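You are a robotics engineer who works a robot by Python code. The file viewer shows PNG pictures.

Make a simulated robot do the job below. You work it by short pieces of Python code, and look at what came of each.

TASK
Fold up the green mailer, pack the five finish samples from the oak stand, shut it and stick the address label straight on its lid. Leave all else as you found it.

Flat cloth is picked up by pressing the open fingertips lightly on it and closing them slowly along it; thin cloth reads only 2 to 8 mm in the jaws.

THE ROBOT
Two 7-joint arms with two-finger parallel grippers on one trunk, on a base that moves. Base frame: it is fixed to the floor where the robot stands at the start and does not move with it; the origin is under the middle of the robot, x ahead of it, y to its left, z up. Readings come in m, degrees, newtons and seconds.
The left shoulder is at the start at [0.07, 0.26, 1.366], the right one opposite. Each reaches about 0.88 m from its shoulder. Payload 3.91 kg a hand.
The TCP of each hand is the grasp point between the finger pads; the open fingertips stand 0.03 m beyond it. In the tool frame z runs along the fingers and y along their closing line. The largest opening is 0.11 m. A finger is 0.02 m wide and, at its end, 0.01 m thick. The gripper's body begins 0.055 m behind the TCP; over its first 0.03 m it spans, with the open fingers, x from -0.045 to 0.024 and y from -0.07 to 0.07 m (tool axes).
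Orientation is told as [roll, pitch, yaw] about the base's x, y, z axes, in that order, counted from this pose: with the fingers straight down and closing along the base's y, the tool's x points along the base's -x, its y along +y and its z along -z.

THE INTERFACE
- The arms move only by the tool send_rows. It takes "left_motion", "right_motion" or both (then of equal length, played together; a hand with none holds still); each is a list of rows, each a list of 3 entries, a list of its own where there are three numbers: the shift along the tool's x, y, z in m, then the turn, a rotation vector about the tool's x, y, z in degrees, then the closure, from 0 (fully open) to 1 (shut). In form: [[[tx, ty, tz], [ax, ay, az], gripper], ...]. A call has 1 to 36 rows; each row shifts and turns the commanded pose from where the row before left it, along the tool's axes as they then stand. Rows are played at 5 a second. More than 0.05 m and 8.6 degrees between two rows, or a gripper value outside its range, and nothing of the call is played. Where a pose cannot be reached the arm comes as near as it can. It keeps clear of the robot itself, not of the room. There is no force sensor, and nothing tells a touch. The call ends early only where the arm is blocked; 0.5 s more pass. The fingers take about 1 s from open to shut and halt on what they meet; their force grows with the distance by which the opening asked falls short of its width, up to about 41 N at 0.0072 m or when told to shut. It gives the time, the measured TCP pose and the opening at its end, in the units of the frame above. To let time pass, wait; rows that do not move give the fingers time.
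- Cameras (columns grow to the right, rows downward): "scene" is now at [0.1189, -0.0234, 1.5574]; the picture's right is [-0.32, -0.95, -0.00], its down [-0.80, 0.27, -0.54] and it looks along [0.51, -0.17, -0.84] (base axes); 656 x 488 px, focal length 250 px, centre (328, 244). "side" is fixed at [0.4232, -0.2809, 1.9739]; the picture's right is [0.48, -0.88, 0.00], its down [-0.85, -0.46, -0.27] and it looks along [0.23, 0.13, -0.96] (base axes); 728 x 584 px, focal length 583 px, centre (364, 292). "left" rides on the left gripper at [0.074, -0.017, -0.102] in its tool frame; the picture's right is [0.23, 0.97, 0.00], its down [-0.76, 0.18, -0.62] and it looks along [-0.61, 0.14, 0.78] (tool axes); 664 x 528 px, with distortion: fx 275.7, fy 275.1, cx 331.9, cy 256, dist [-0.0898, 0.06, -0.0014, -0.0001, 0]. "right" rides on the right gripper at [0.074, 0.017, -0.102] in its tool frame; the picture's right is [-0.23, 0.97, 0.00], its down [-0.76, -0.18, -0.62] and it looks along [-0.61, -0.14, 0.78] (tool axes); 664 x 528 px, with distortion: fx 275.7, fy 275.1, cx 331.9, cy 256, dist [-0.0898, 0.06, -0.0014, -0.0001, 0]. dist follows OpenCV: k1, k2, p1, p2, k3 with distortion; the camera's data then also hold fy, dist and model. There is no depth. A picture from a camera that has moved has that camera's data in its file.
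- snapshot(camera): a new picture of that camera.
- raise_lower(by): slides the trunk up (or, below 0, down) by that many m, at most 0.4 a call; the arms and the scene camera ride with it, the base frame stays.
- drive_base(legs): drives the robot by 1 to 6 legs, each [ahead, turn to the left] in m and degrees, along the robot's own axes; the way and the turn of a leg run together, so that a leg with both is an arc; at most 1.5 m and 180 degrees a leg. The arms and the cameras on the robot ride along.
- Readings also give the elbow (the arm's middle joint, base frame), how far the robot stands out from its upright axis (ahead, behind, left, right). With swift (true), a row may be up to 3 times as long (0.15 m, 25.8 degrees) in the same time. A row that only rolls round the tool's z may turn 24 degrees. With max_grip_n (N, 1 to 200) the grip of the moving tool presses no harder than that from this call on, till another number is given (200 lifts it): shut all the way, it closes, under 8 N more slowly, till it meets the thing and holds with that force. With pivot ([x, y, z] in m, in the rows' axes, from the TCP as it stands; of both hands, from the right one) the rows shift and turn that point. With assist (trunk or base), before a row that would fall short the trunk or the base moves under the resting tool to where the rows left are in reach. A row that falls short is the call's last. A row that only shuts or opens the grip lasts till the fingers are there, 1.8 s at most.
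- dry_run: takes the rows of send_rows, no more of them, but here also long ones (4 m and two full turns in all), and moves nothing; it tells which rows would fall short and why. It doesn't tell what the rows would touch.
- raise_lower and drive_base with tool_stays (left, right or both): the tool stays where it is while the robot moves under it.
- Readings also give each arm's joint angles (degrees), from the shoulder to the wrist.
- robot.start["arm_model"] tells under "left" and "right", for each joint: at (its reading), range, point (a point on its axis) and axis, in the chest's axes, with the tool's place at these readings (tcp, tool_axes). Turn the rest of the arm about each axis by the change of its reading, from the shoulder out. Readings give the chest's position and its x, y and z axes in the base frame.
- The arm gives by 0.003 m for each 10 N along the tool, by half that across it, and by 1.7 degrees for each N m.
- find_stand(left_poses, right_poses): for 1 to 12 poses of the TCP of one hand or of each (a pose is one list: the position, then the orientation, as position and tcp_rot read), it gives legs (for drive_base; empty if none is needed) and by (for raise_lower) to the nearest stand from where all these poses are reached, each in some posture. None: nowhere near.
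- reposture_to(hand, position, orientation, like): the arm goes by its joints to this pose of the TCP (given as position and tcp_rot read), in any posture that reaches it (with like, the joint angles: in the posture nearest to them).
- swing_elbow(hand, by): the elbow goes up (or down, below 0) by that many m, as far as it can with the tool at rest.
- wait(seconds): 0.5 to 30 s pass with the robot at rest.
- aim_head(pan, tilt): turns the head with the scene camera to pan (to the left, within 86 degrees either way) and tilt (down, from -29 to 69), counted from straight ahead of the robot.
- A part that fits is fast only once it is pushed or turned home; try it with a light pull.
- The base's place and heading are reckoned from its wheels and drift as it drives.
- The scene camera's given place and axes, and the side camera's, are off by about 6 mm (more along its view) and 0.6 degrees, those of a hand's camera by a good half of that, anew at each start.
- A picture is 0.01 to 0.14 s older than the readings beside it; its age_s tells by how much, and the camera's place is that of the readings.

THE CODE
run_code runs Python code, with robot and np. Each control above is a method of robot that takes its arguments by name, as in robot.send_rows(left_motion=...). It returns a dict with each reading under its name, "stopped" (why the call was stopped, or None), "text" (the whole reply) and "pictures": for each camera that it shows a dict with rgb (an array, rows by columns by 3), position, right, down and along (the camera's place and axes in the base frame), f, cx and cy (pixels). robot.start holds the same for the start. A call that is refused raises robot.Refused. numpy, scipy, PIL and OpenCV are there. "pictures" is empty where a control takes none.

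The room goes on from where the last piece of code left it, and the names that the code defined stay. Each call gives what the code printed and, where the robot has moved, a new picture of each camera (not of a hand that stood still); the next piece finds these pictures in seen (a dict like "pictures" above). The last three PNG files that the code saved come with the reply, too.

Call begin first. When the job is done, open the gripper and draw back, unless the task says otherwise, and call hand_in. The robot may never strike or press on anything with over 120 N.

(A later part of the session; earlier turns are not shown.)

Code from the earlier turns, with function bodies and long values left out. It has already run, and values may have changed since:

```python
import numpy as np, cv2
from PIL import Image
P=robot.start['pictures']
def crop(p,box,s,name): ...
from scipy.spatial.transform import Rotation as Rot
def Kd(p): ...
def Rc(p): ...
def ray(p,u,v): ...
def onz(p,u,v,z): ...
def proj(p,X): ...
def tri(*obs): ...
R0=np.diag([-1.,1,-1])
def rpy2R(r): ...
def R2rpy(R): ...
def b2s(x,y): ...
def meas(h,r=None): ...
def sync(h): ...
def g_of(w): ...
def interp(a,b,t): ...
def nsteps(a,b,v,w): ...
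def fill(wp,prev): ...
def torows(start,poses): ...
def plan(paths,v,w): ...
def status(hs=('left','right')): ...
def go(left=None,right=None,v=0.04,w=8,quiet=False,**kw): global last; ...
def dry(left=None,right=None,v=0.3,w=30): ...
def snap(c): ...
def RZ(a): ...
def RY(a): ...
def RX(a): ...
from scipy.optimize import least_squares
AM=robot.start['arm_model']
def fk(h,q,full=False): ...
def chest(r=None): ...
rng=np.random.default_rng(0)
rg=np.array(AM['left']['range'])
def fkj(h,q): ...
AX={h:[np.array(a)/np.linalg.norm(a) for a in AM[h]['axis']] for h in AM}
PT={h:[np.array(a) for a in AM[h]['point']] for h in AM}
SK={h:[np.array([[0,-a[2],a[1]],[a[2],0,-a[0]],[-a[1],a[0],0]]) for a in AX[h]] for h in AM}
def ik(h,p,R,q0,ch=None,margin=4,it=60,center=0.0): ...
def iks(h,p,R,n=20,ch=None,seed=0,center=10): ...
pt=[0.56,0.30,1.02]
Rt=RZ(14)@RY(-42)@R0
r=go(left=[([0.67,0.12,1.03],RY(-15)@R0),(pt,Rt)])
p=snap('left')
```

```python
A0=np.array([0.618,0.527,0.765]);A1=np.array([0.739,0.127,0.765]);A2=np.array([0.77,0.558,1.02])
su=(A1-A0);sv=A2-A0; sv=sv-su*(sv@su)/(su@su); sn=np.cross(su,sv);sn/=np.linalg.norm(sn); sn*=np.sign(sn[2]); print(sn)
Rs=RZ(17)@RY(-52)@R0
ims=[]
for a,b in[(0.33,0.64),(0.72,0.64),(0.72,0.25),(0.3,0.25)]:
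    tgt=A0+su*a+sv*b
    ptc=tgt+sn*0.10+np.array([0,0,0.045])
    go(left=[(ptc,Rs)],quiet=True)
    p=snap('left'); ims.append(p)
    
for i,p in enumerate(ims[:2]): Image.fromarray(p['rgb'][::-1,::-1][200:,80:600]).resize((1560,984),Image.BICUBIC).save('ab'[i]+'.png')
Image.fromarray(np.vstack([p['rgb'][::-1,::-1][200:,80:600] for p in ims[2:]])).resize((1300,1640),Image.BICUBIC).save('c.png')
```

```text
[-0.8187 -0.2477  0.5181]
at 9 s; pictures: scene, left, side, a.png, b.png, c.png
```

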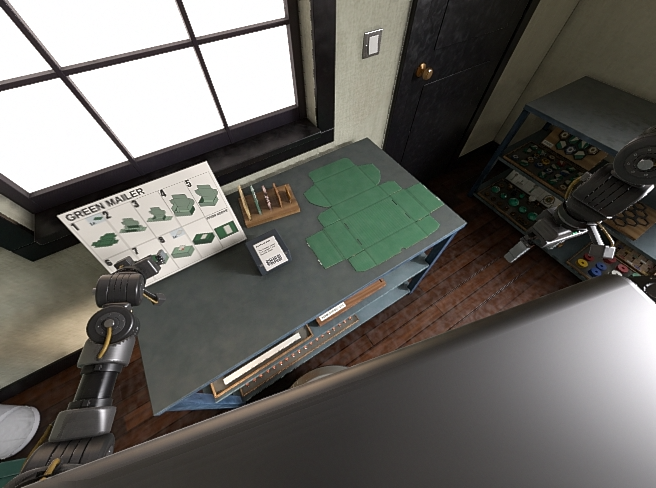

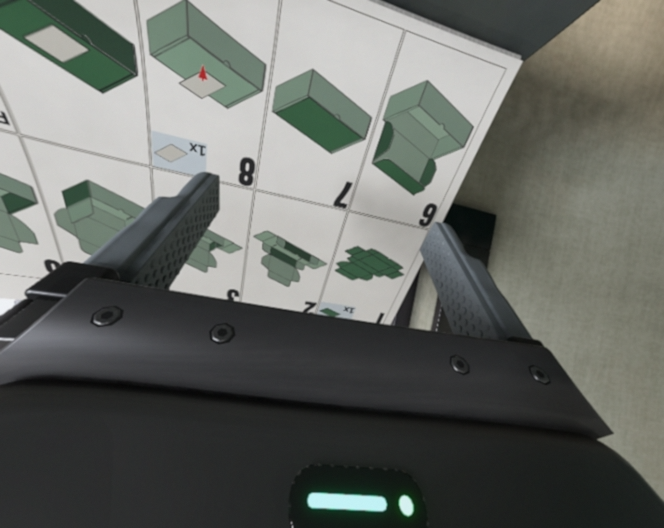

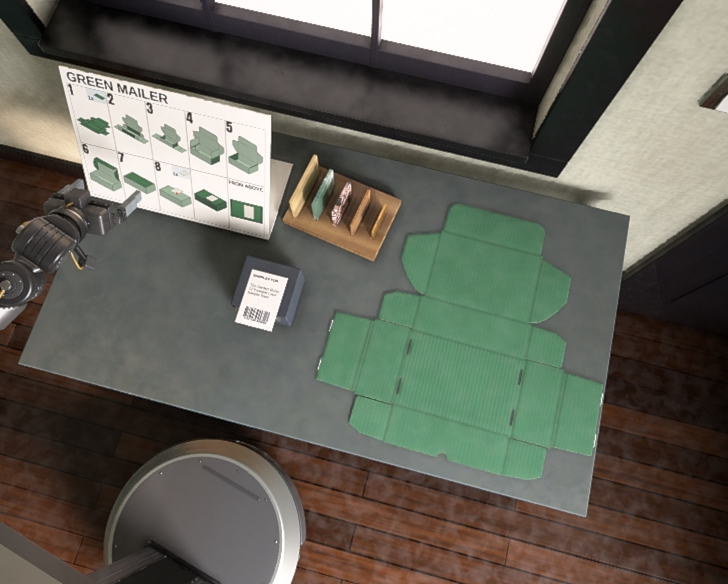

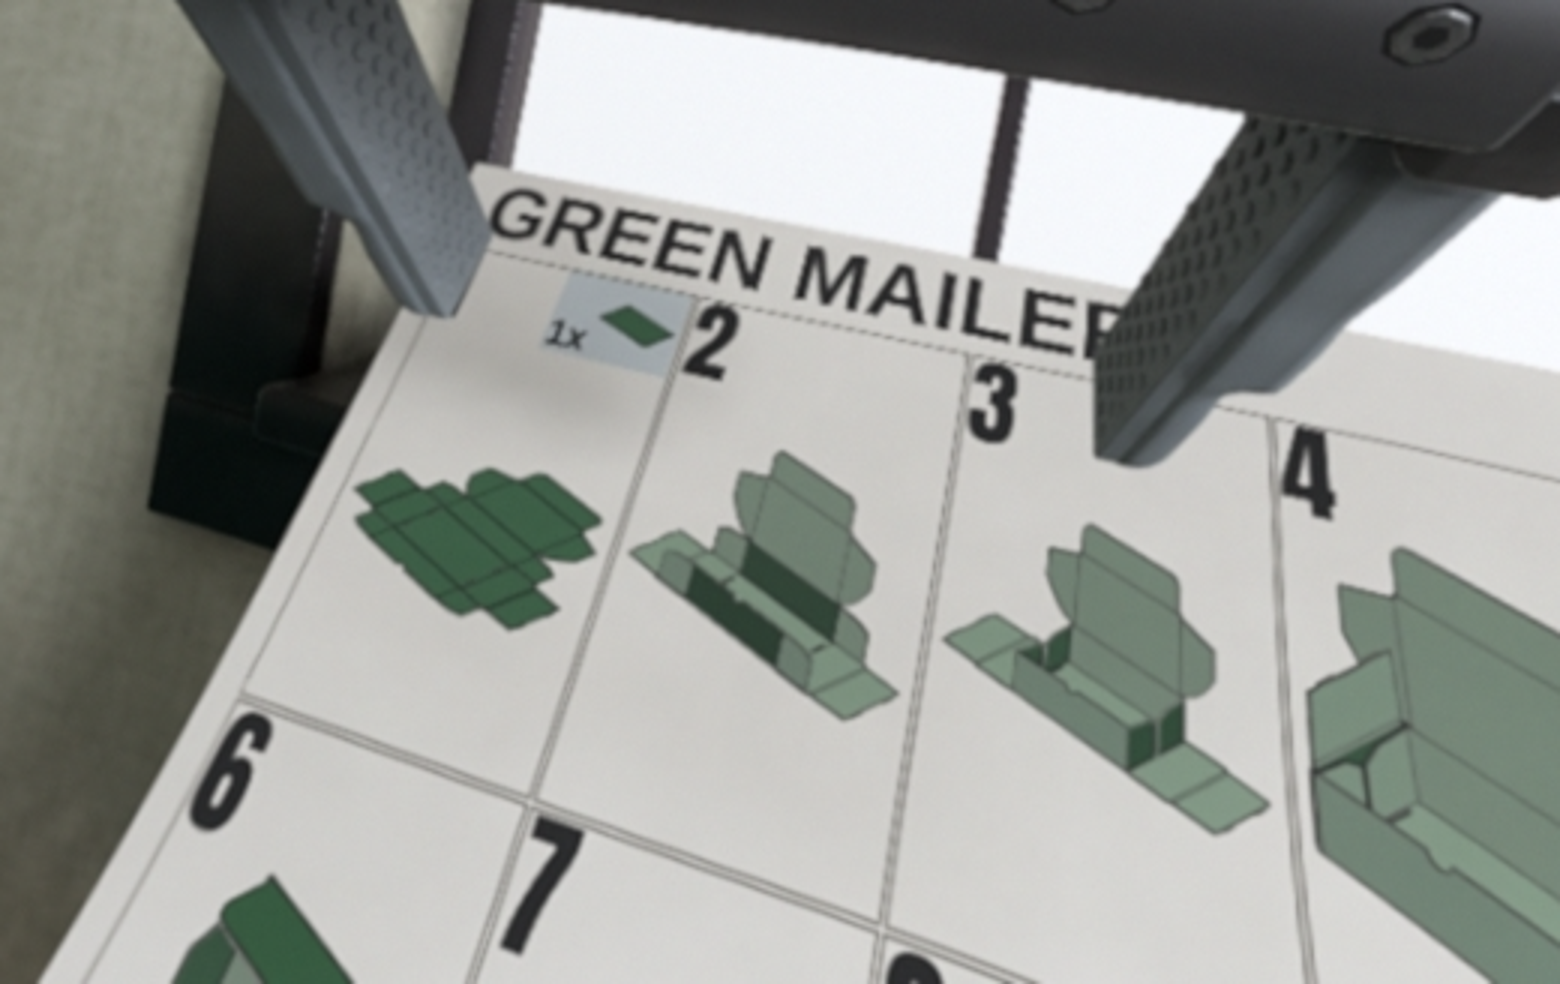

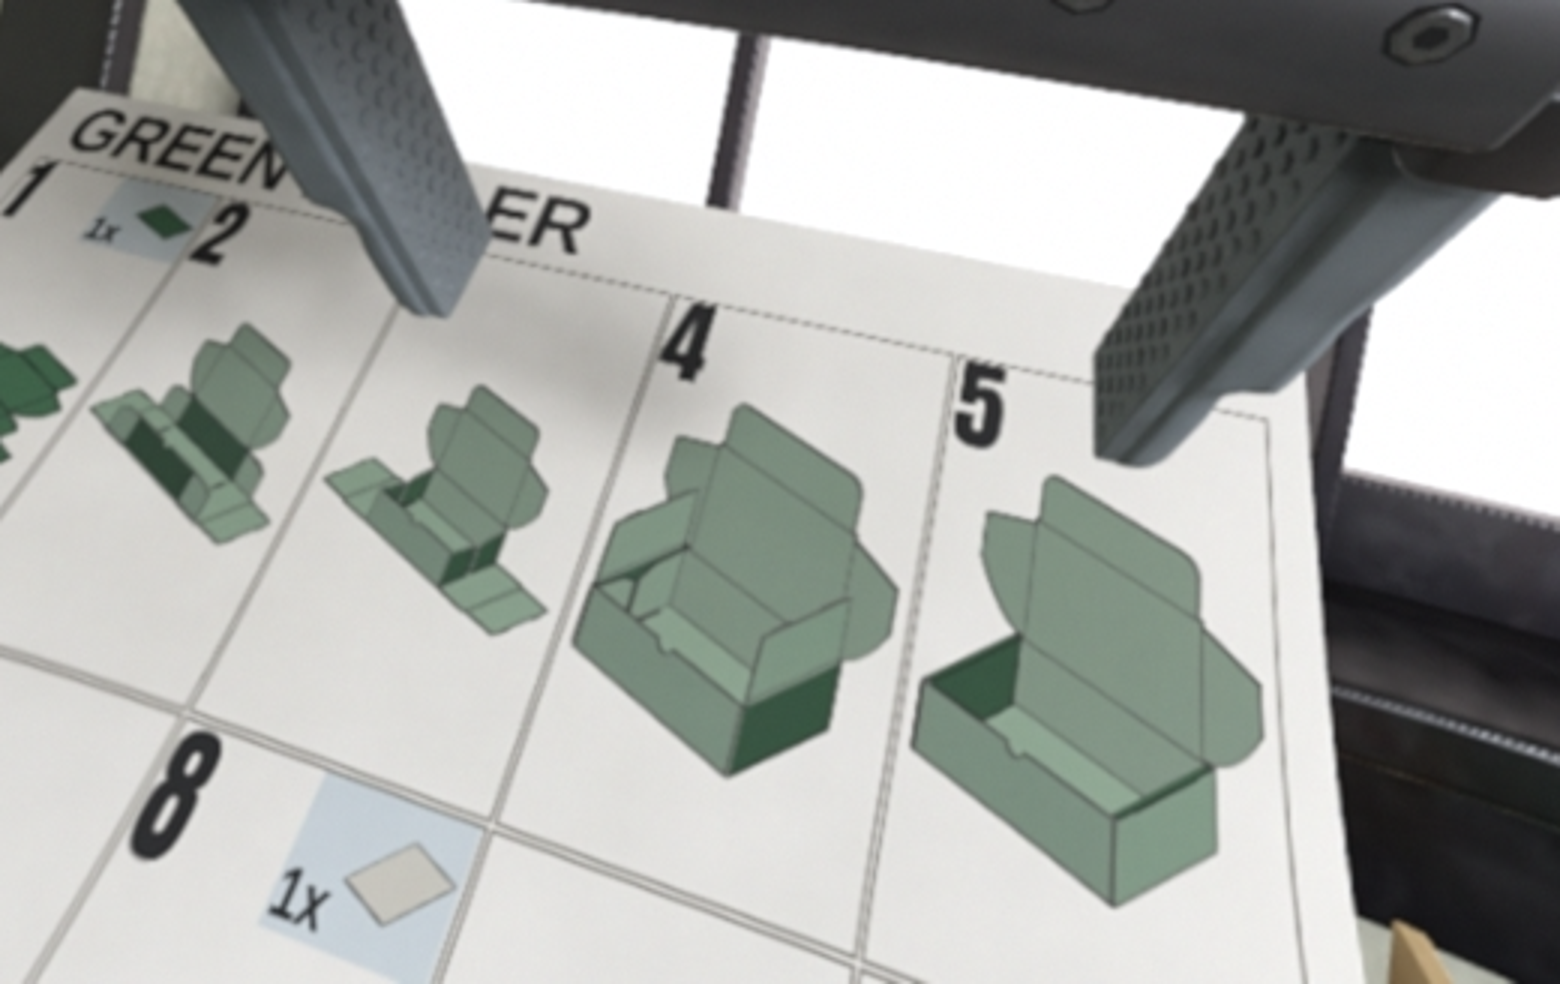

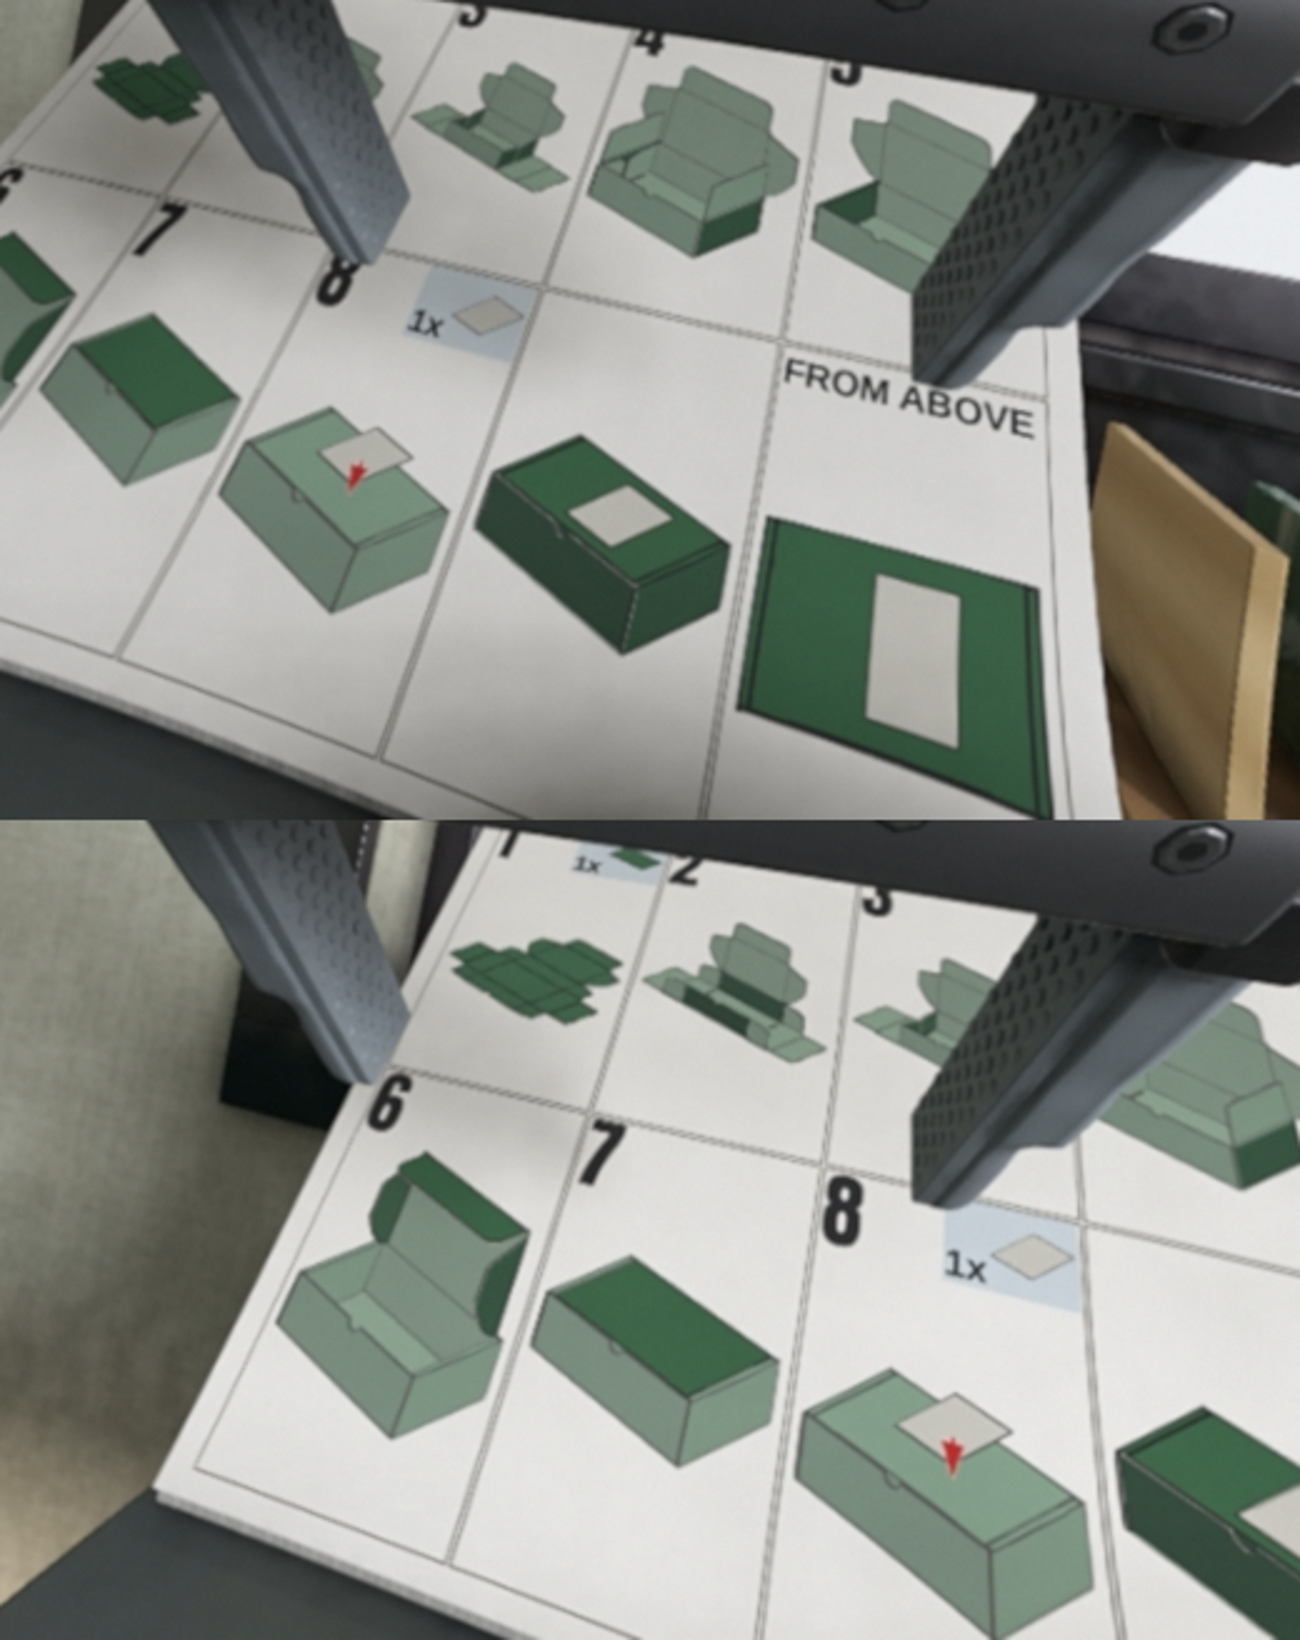

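```python
go(left=[([0.52,0.26,1.04],RZ(5)@RY(-50)@R0)])
last=robot.aim_head(pan=-86,tilt=45); pa=snap('scene')
last=robot.aim_head(pan=-55,tilt=40); pb=snap('scene')
Image.fromarray(np.hstack([pa['rgb'],pb['rgb']])).resize((1968,732),Image.BICUBIC).save('a.png')
print(onz(P['scene'],472,196,0),onz(P['scene'],580,280,0))
```

```text
left p [0.5186 0.2617 1.0396] rpy [ -0.1 -50.    5.3] w 0.1101 err mm [-1.4  1.7 -0.4] deg 0.2 q [14.1, 34.4, -38.3, 127.3, 18.8, -81.8, 34.5]
[ 1.123  -1.6328  0.    ] [ 0.2416 -1.858   0.    ]
at 14 s; pictures: scene, left, side, a.png
```

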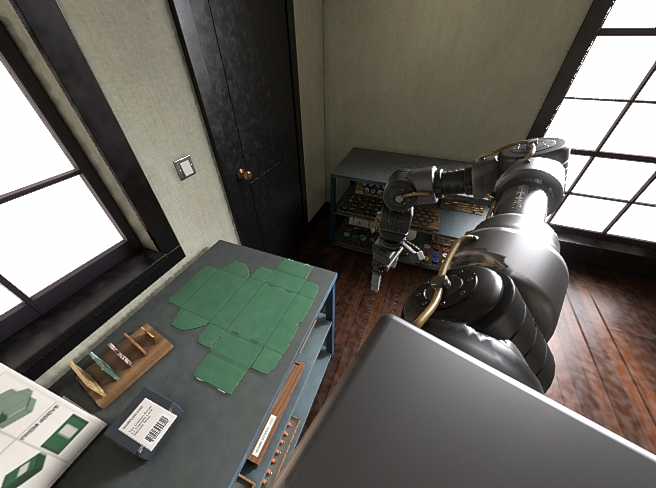

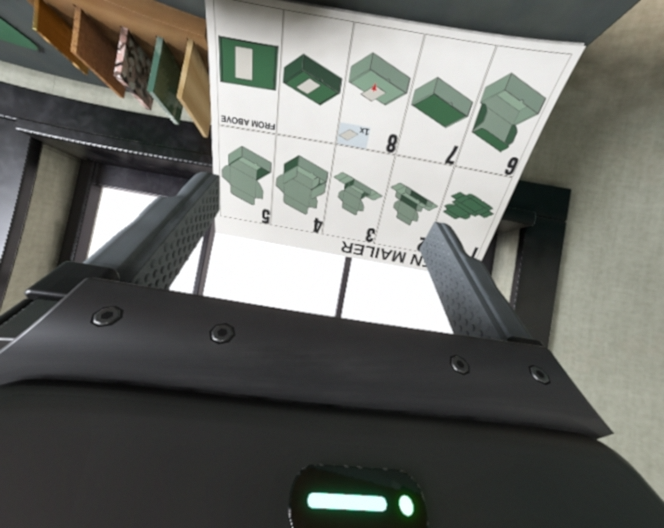

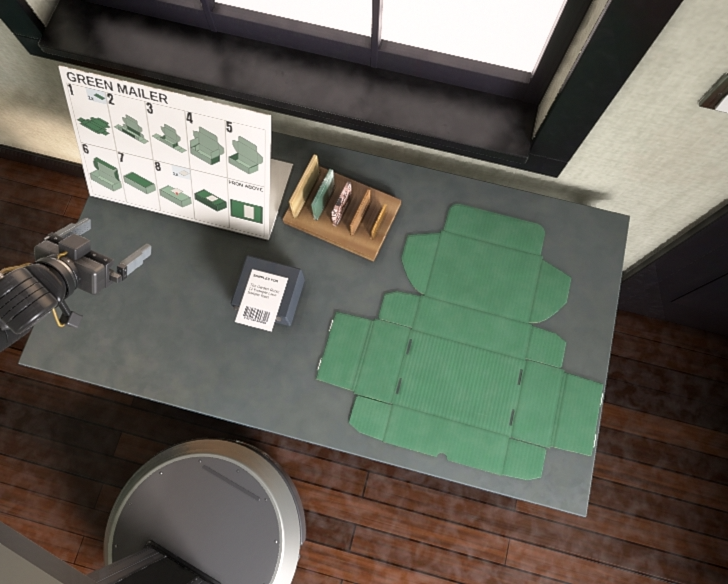

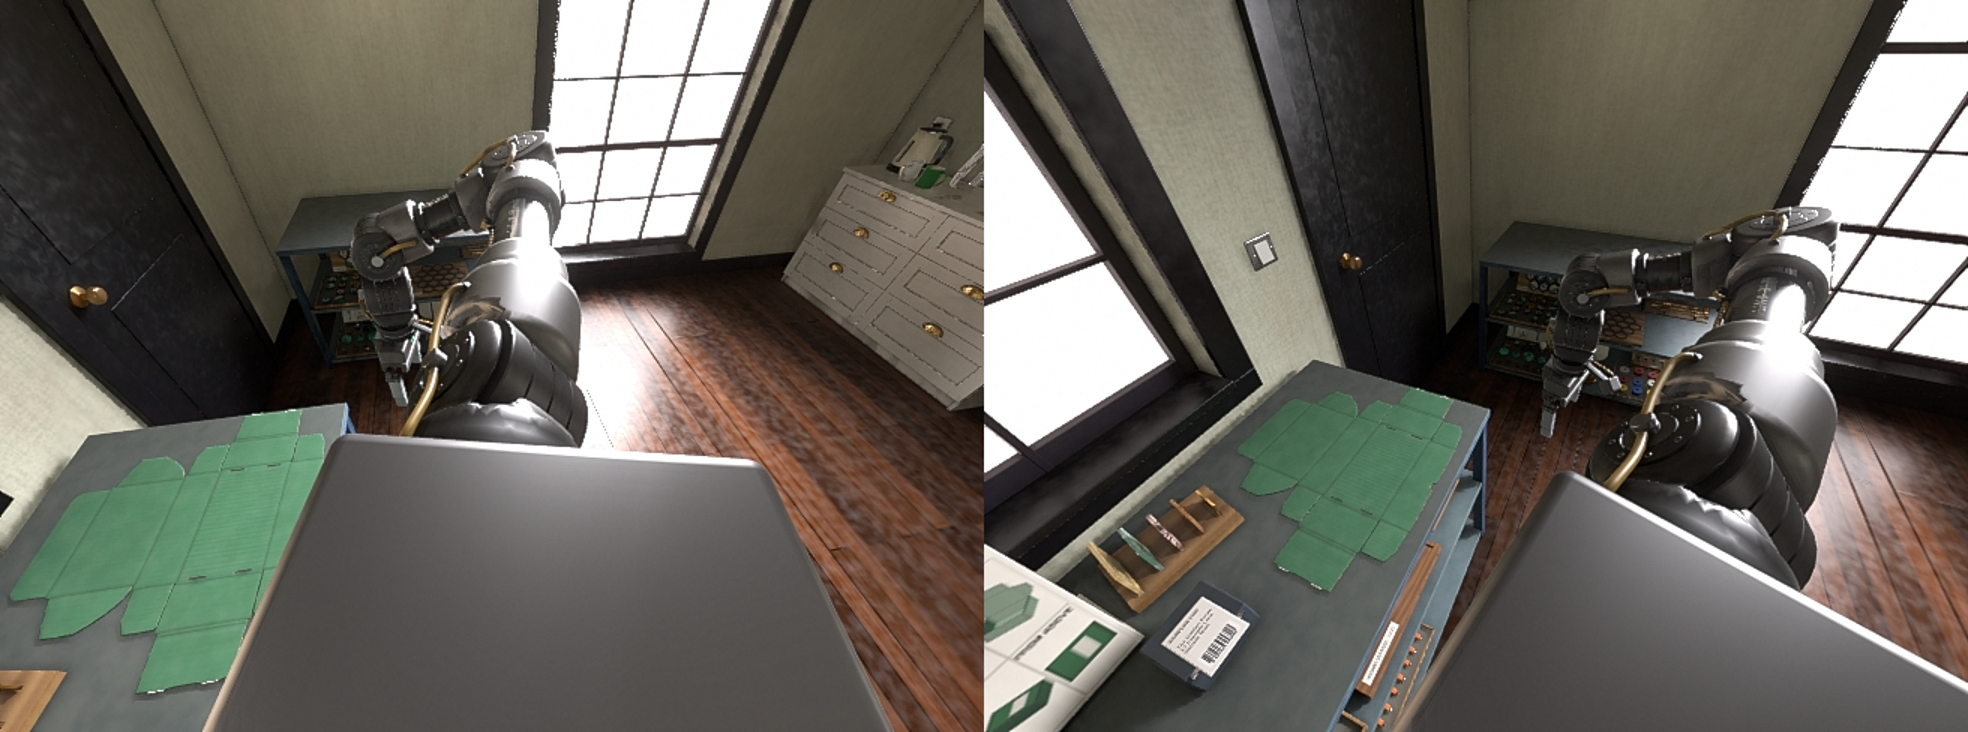

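```python
pr=[0.52,-0.26,1.04];Rr=RZ(-5)@RY(-50)@R0
qs=iks('right',pr,Rr)
for q in qs: print(np.round(q),fk('right',q,True)[2][3])
q,e=ik('right',pr,Rr,last['left_joint angles']);print(q,e)
def repost(h,p,R,like=None):
    global last
    kw=dict(like=[float(x) for x in like]) if like is not None else {}
    last=robot.reposture_to(hand=h,position=[float(x) for x in p],orientation=[float(x) for x in R2rpy(R)],**kw)
    print(last['stopped']); sync(h); status([h])
if e<1e-3:
    repost('right',pr,Rr,q)
    last=robot.aim_head(pan=0,tilt=55)
    print(last['text'])
```

```text
[ 22.  38. -54. 127.  42. -83.  25.] [ 0.2049 -0.4746 -0.2822]
[ 12.  32. -31. 127.   2. -82.  44.] [ 0.1656 -0.4447 -0.3173]
[  93.   30. -129.  126.  -68.  -68. -167.] [ 0.4108 -0.4267 -0.0004]
[ 15.2847  34.7378 -39.6102 127.1372  18.444  -82.2565  35.7151] 9.775889250461064e-05
None
right p [ 0.5198 -0.2594  1.0391] rpy [  0.  -49.9  -5. ] w 0.1099 err mm [0. 0. 0.] deg 0.0 q [14.8, 34.8, -39.0, 127.0, 16.8, -81.9, 37.0]
time_s: 18.4
left_position: [0.5197, 0.261, 1.0397]
left_tcp_rot: [-0.1, -50.0, 5.3]
left_gripper_width: 0.1101
left_joint angles: [14.1, 34.4, -38.4, 127.1, 18.8, -81.6, 34.6]
left_elbow: [0.1734, 0.4585, 1.0605]
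right_position: [0.5201, -0.2596, 1.0394]
right_tcp_rot: [-0.1, -50.0, -4.9]
right_gripper_width: 0.1099
right_joint angles: [14.9, 34.9, -39.1, 127.0, 16.6, -81.9, 37.2]
right_elbow: [0.1758, -0.4602, 1.0645]
trunk travel left (down, up): [-0.876, 0.064]
robot x, y, heading: [0.0003, -0.0013, -0.1]
stands out: [0.555, 0.284, 0.538, 0.541]
chest position: [-0.0003, 0.0008, 1.3659]
chest axes: [[1.0, 0.0, -0.0001], [0.0, 1.0, 0.0], [0.0001, 0.0, 1.0]]
head pan, tilt: [-0.1, 55.1]
at 18 s; pictures: scene, right, side
```

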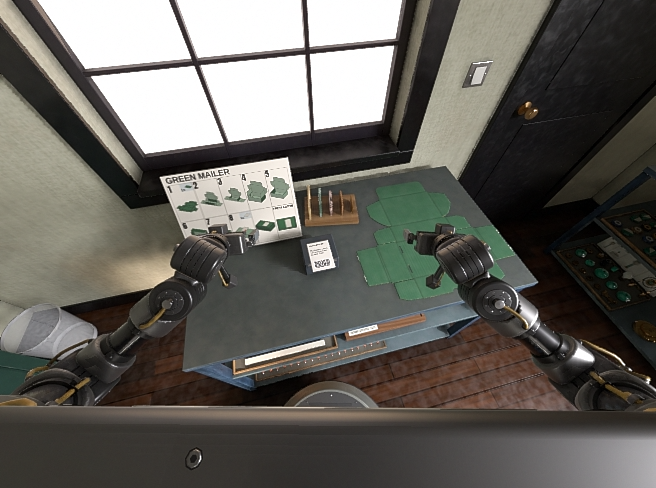

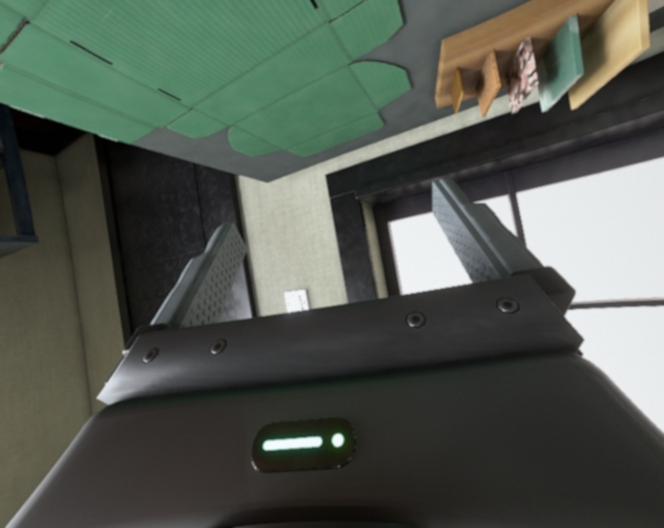

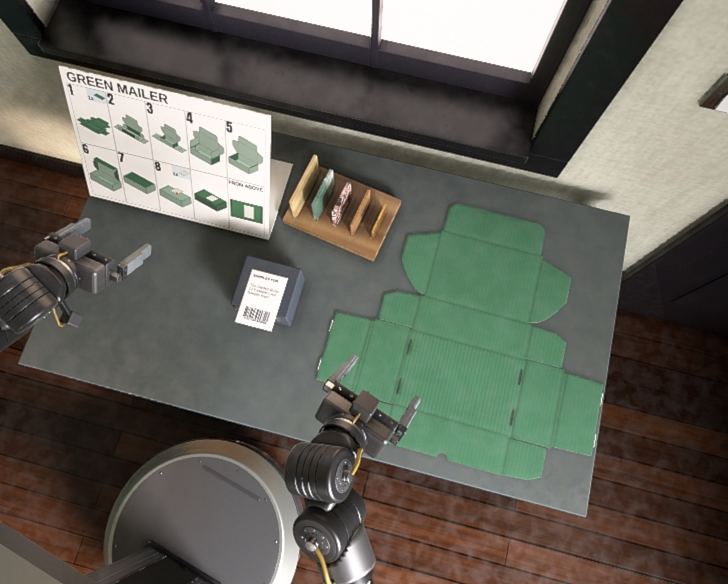

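```python
last=robot.drive_base(legs=[[0,-76],[0.51,0],[0,90]])
print(last['text']); sync('left'); sync('right')
```

```text
time_s: 28.6
left_position: [0.5967, -0.1297, 1.039]
left_tcp_rot: [0.0, -50.0, 15.8]
left_gripper_width: 0.1101
left_joint angles: [14.1, 34.6, -38.5, 127.1, 18.6, -81.6, 34.9]
left_elbow: [0.2208, -0.0027, 1.0615]
right_position: [0.6945, -0.643, 1.0415]
right_tcp_rot: [-0.1, -49.9, 5.7]
right_gripper_width: 0.1099
right_joint angles: [14.9, 34.8, -39.0, 127.0, 16.6, -82.0, 37.1]
right_elbow: [0.3942, -0.9031, 1.061]
trunk travel left (down, up): [-0.876, 0.064]
robot x, y, heading: [0.1361, -0.4848, 10.7]
stands out: [0.555, 0.284, 0.539, 0.541]
chest position: [0.1358, -0.4842, 1.3659]
chest axes: [[0.9828, 0.1849, -0.0001], [-0.1849, 0.9828, 0.0003], [0.0002, -0.0003, 1.0]]
head pan, tilt: [-0.1, 55.1]
at 29 s; pictures: scene, right, left, side
```

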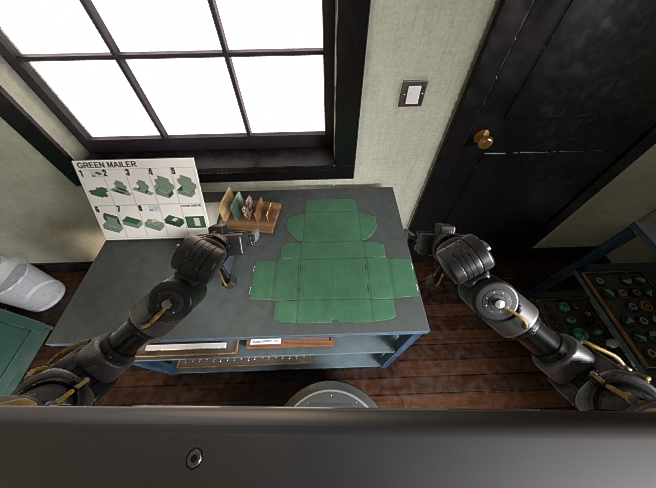

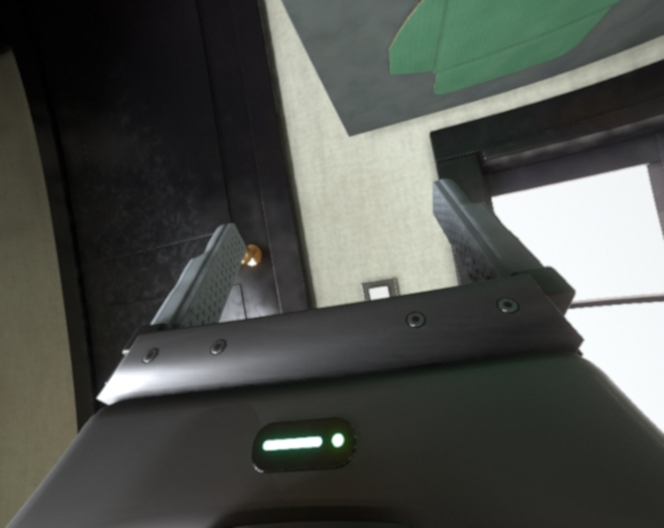

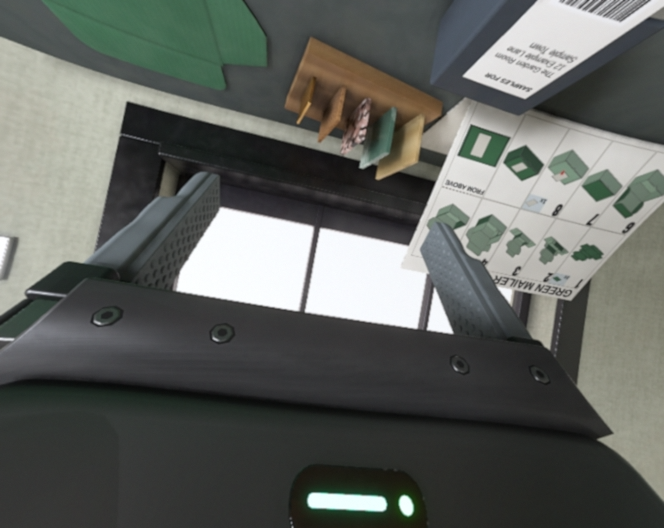

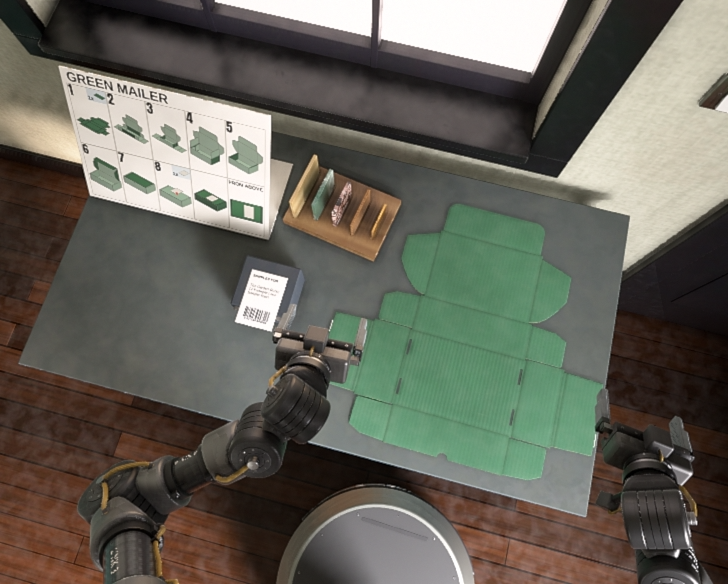

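```python
Bo=np.array([0.643,-0.386,0.765]);Byaw=13.1
def B(x,y,z): return Bo+RZ(Byaw)@np.array([x,y,z],float)
def toB(p): return RZ(Byaw).T@(np.array(p)-Bo)
def TR(yaw=0,pitch=0,roll=0,spin=0):
    # pitch>0: fingers point toward +X(box) ; roll>0: fingers point toward +Y ; spin about the tool axis (as yaw)
    return RZ(Byaw+yaw)@RY(-pitch)@RX(roll)@RZ(spin)@R0
def chk(h,path,v=0.03,w=8,q0=None,verbose=True):
    out=plan({h:path},v,w)[h]; q=np.array(q0 if q0 is not None else last[h+'_joint angles']); worst=0
    for ps in out:
        q,e=ik(h,ps[0],ps[1],q,it=25,center=3); worst=max(worst,e)
    if verbose: print(h,'worst',round(worst,4),np.round(q))
    return worst,q
L=[(B(-0.02,0.17,0.2),TR(pitch=20))];Rr=[(B(-0.02,-0.17,0.2),TR(pitch=20))]
chk('left',L);chk('right',Rr); dry(L,Rr,v=0.05,w=8)
go(L,Rr)
views=[]
def grab(*cs):
    out=[]
    for c in cs:
        p=snap(c); p=dict(p); p['cam']=c
        if c in('left','right'): p['tcp']=meas(c)
        views.append(p); out.append(p)
    return out
pl,pr=grab('left','right')
```

```text
left worst 0.0 [  14.   10.  -32.  114.   20. -105.   15.]
right worst 0.0 [  14.    7.  -27.  112.   19. -104.    7.]
every row is in reach
left p [ 0.5846 -0.2262  0.9653] rpy [ -0.4 -20.1  13.1] w 0.1101 err mm [-0.4 -1.2  0.3] deg 0.4 q [14.2, 10.3, -31.4, 114.3, 20.0, -105.1, 15.3]
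right p [ 0.6614 -0.5562  0.9635] rpy [ -0.  -20.1  12.9] w 0.1099 err mm [-0.7 -0.1 -1.5] deg 0.2 q [14.0, 6.5, -26.0, 111.5, 17.3, -103.4, 7.5]
at 31 s; pictures: scene, right, left, side
```

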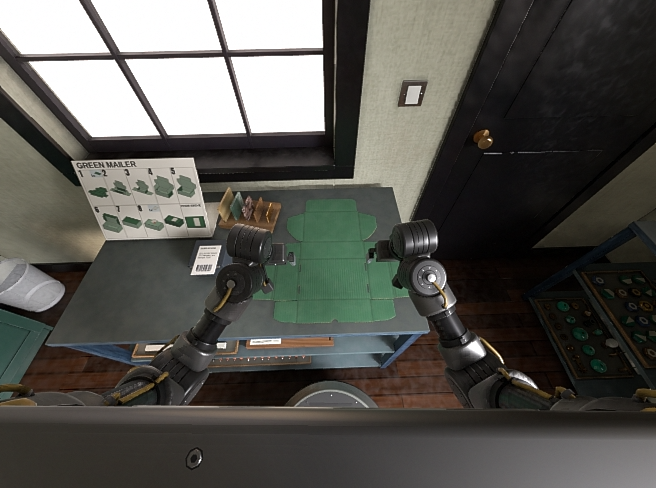

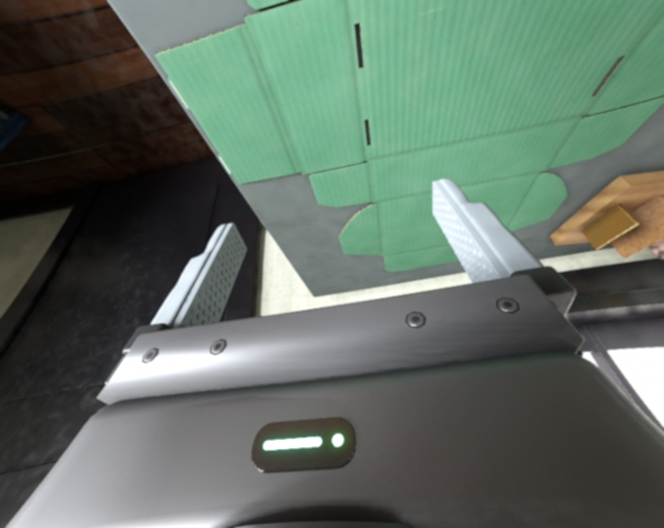

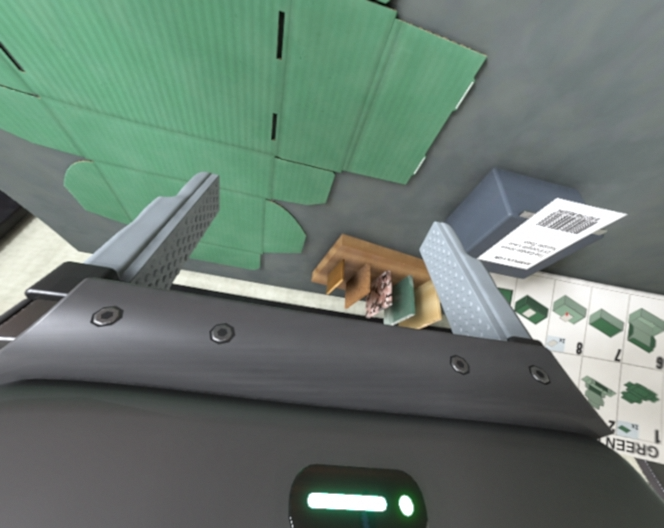

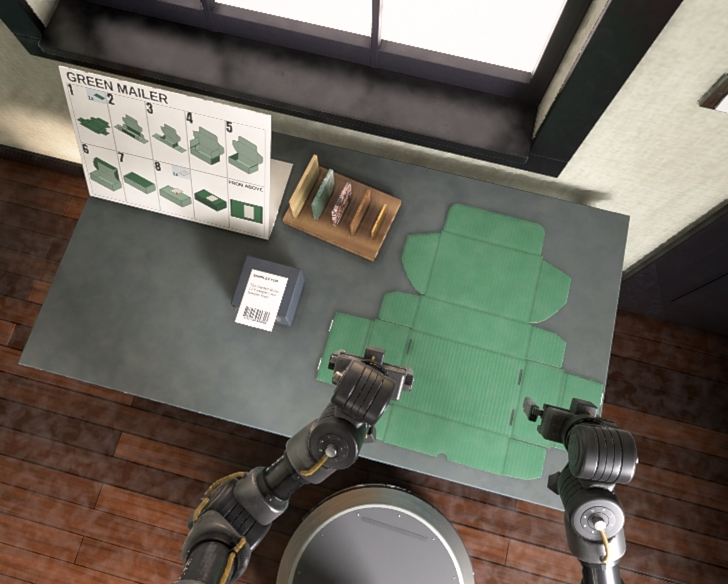

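```python
last=robot.raise_lower(by=0.05); sync('left'); sync('right')
seq=[((-0.03,0.15,0.13),dict(pitch=5)),((-0.10,0.13,0.12),dict(pitch=15)),((-0.02,0.20,0.12),dict(pitch=15,yaw=-50)),((-0.06,0.13,0.13),dict(pitch=15,yaw=35))]
def mir(p,k):
    k=dict(k)
    for a in('yaw','roll','spin'):
        if a in k: k[a]=-k[a]
    return (p[0],-p[1],p[2]),k
for p,k in seq:
    p2,k2=mir(p,k)
    L=[(B(*p),TR(**k))];Rr=[(B(*p2),TR(**k2))]
    r=dry(L,Rr,v=0.05,w=8)
    if 'every row is in reach' not in r['text']: continue
    go(L,Rr,quiet=True); robot.wait(seconds=0.5); last=robot.wait(seconds=0.5); grab('left','right')
status()
def mosaic(ps,name,cols=2,s=1.4,rows=(0,340)):
    ims=[p['rgb'][rows[0]:rows[1]] for p in ps]
    while len(ims)%cols: ims.append(ims[0]*0)
    M=np.vstack([np.hstack(ims[i:i+cols]) for i in range(0,len(ims),cols)])
    Image.fromarray(M).resize((int(M.shape[1]*s),int(M.shape[0]*s)),Image.BICUBIC).save(name)
mosaic(views[2:],'a.png'); print(len(views))
```

```text
every row is in reach
every row is in reach
every row is in reach
every row is in reach
left p [ 0.5535 -0.2743  0.8951] rpy [  0.4 -15.   47.9] w 0.1101 err mm [-1.6 -1.3  0.1] deg 0.4 q [11.6, 7.9, -36.6, 96.6, -10.8, -97.3, 83.7]
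right p [ 0.6135 -0.5267  0.8942] rpy [ -0.1 -15.3 -21.4] w 0.1099 err mm [-0.5 -0.5 -0.8] deg 0.6 q [12.9, 8.6, -40.2, 95.6, 4.1, -95.2, 67.2]
10
at 46 s; pictures: scene, right, left, side, a.png
```

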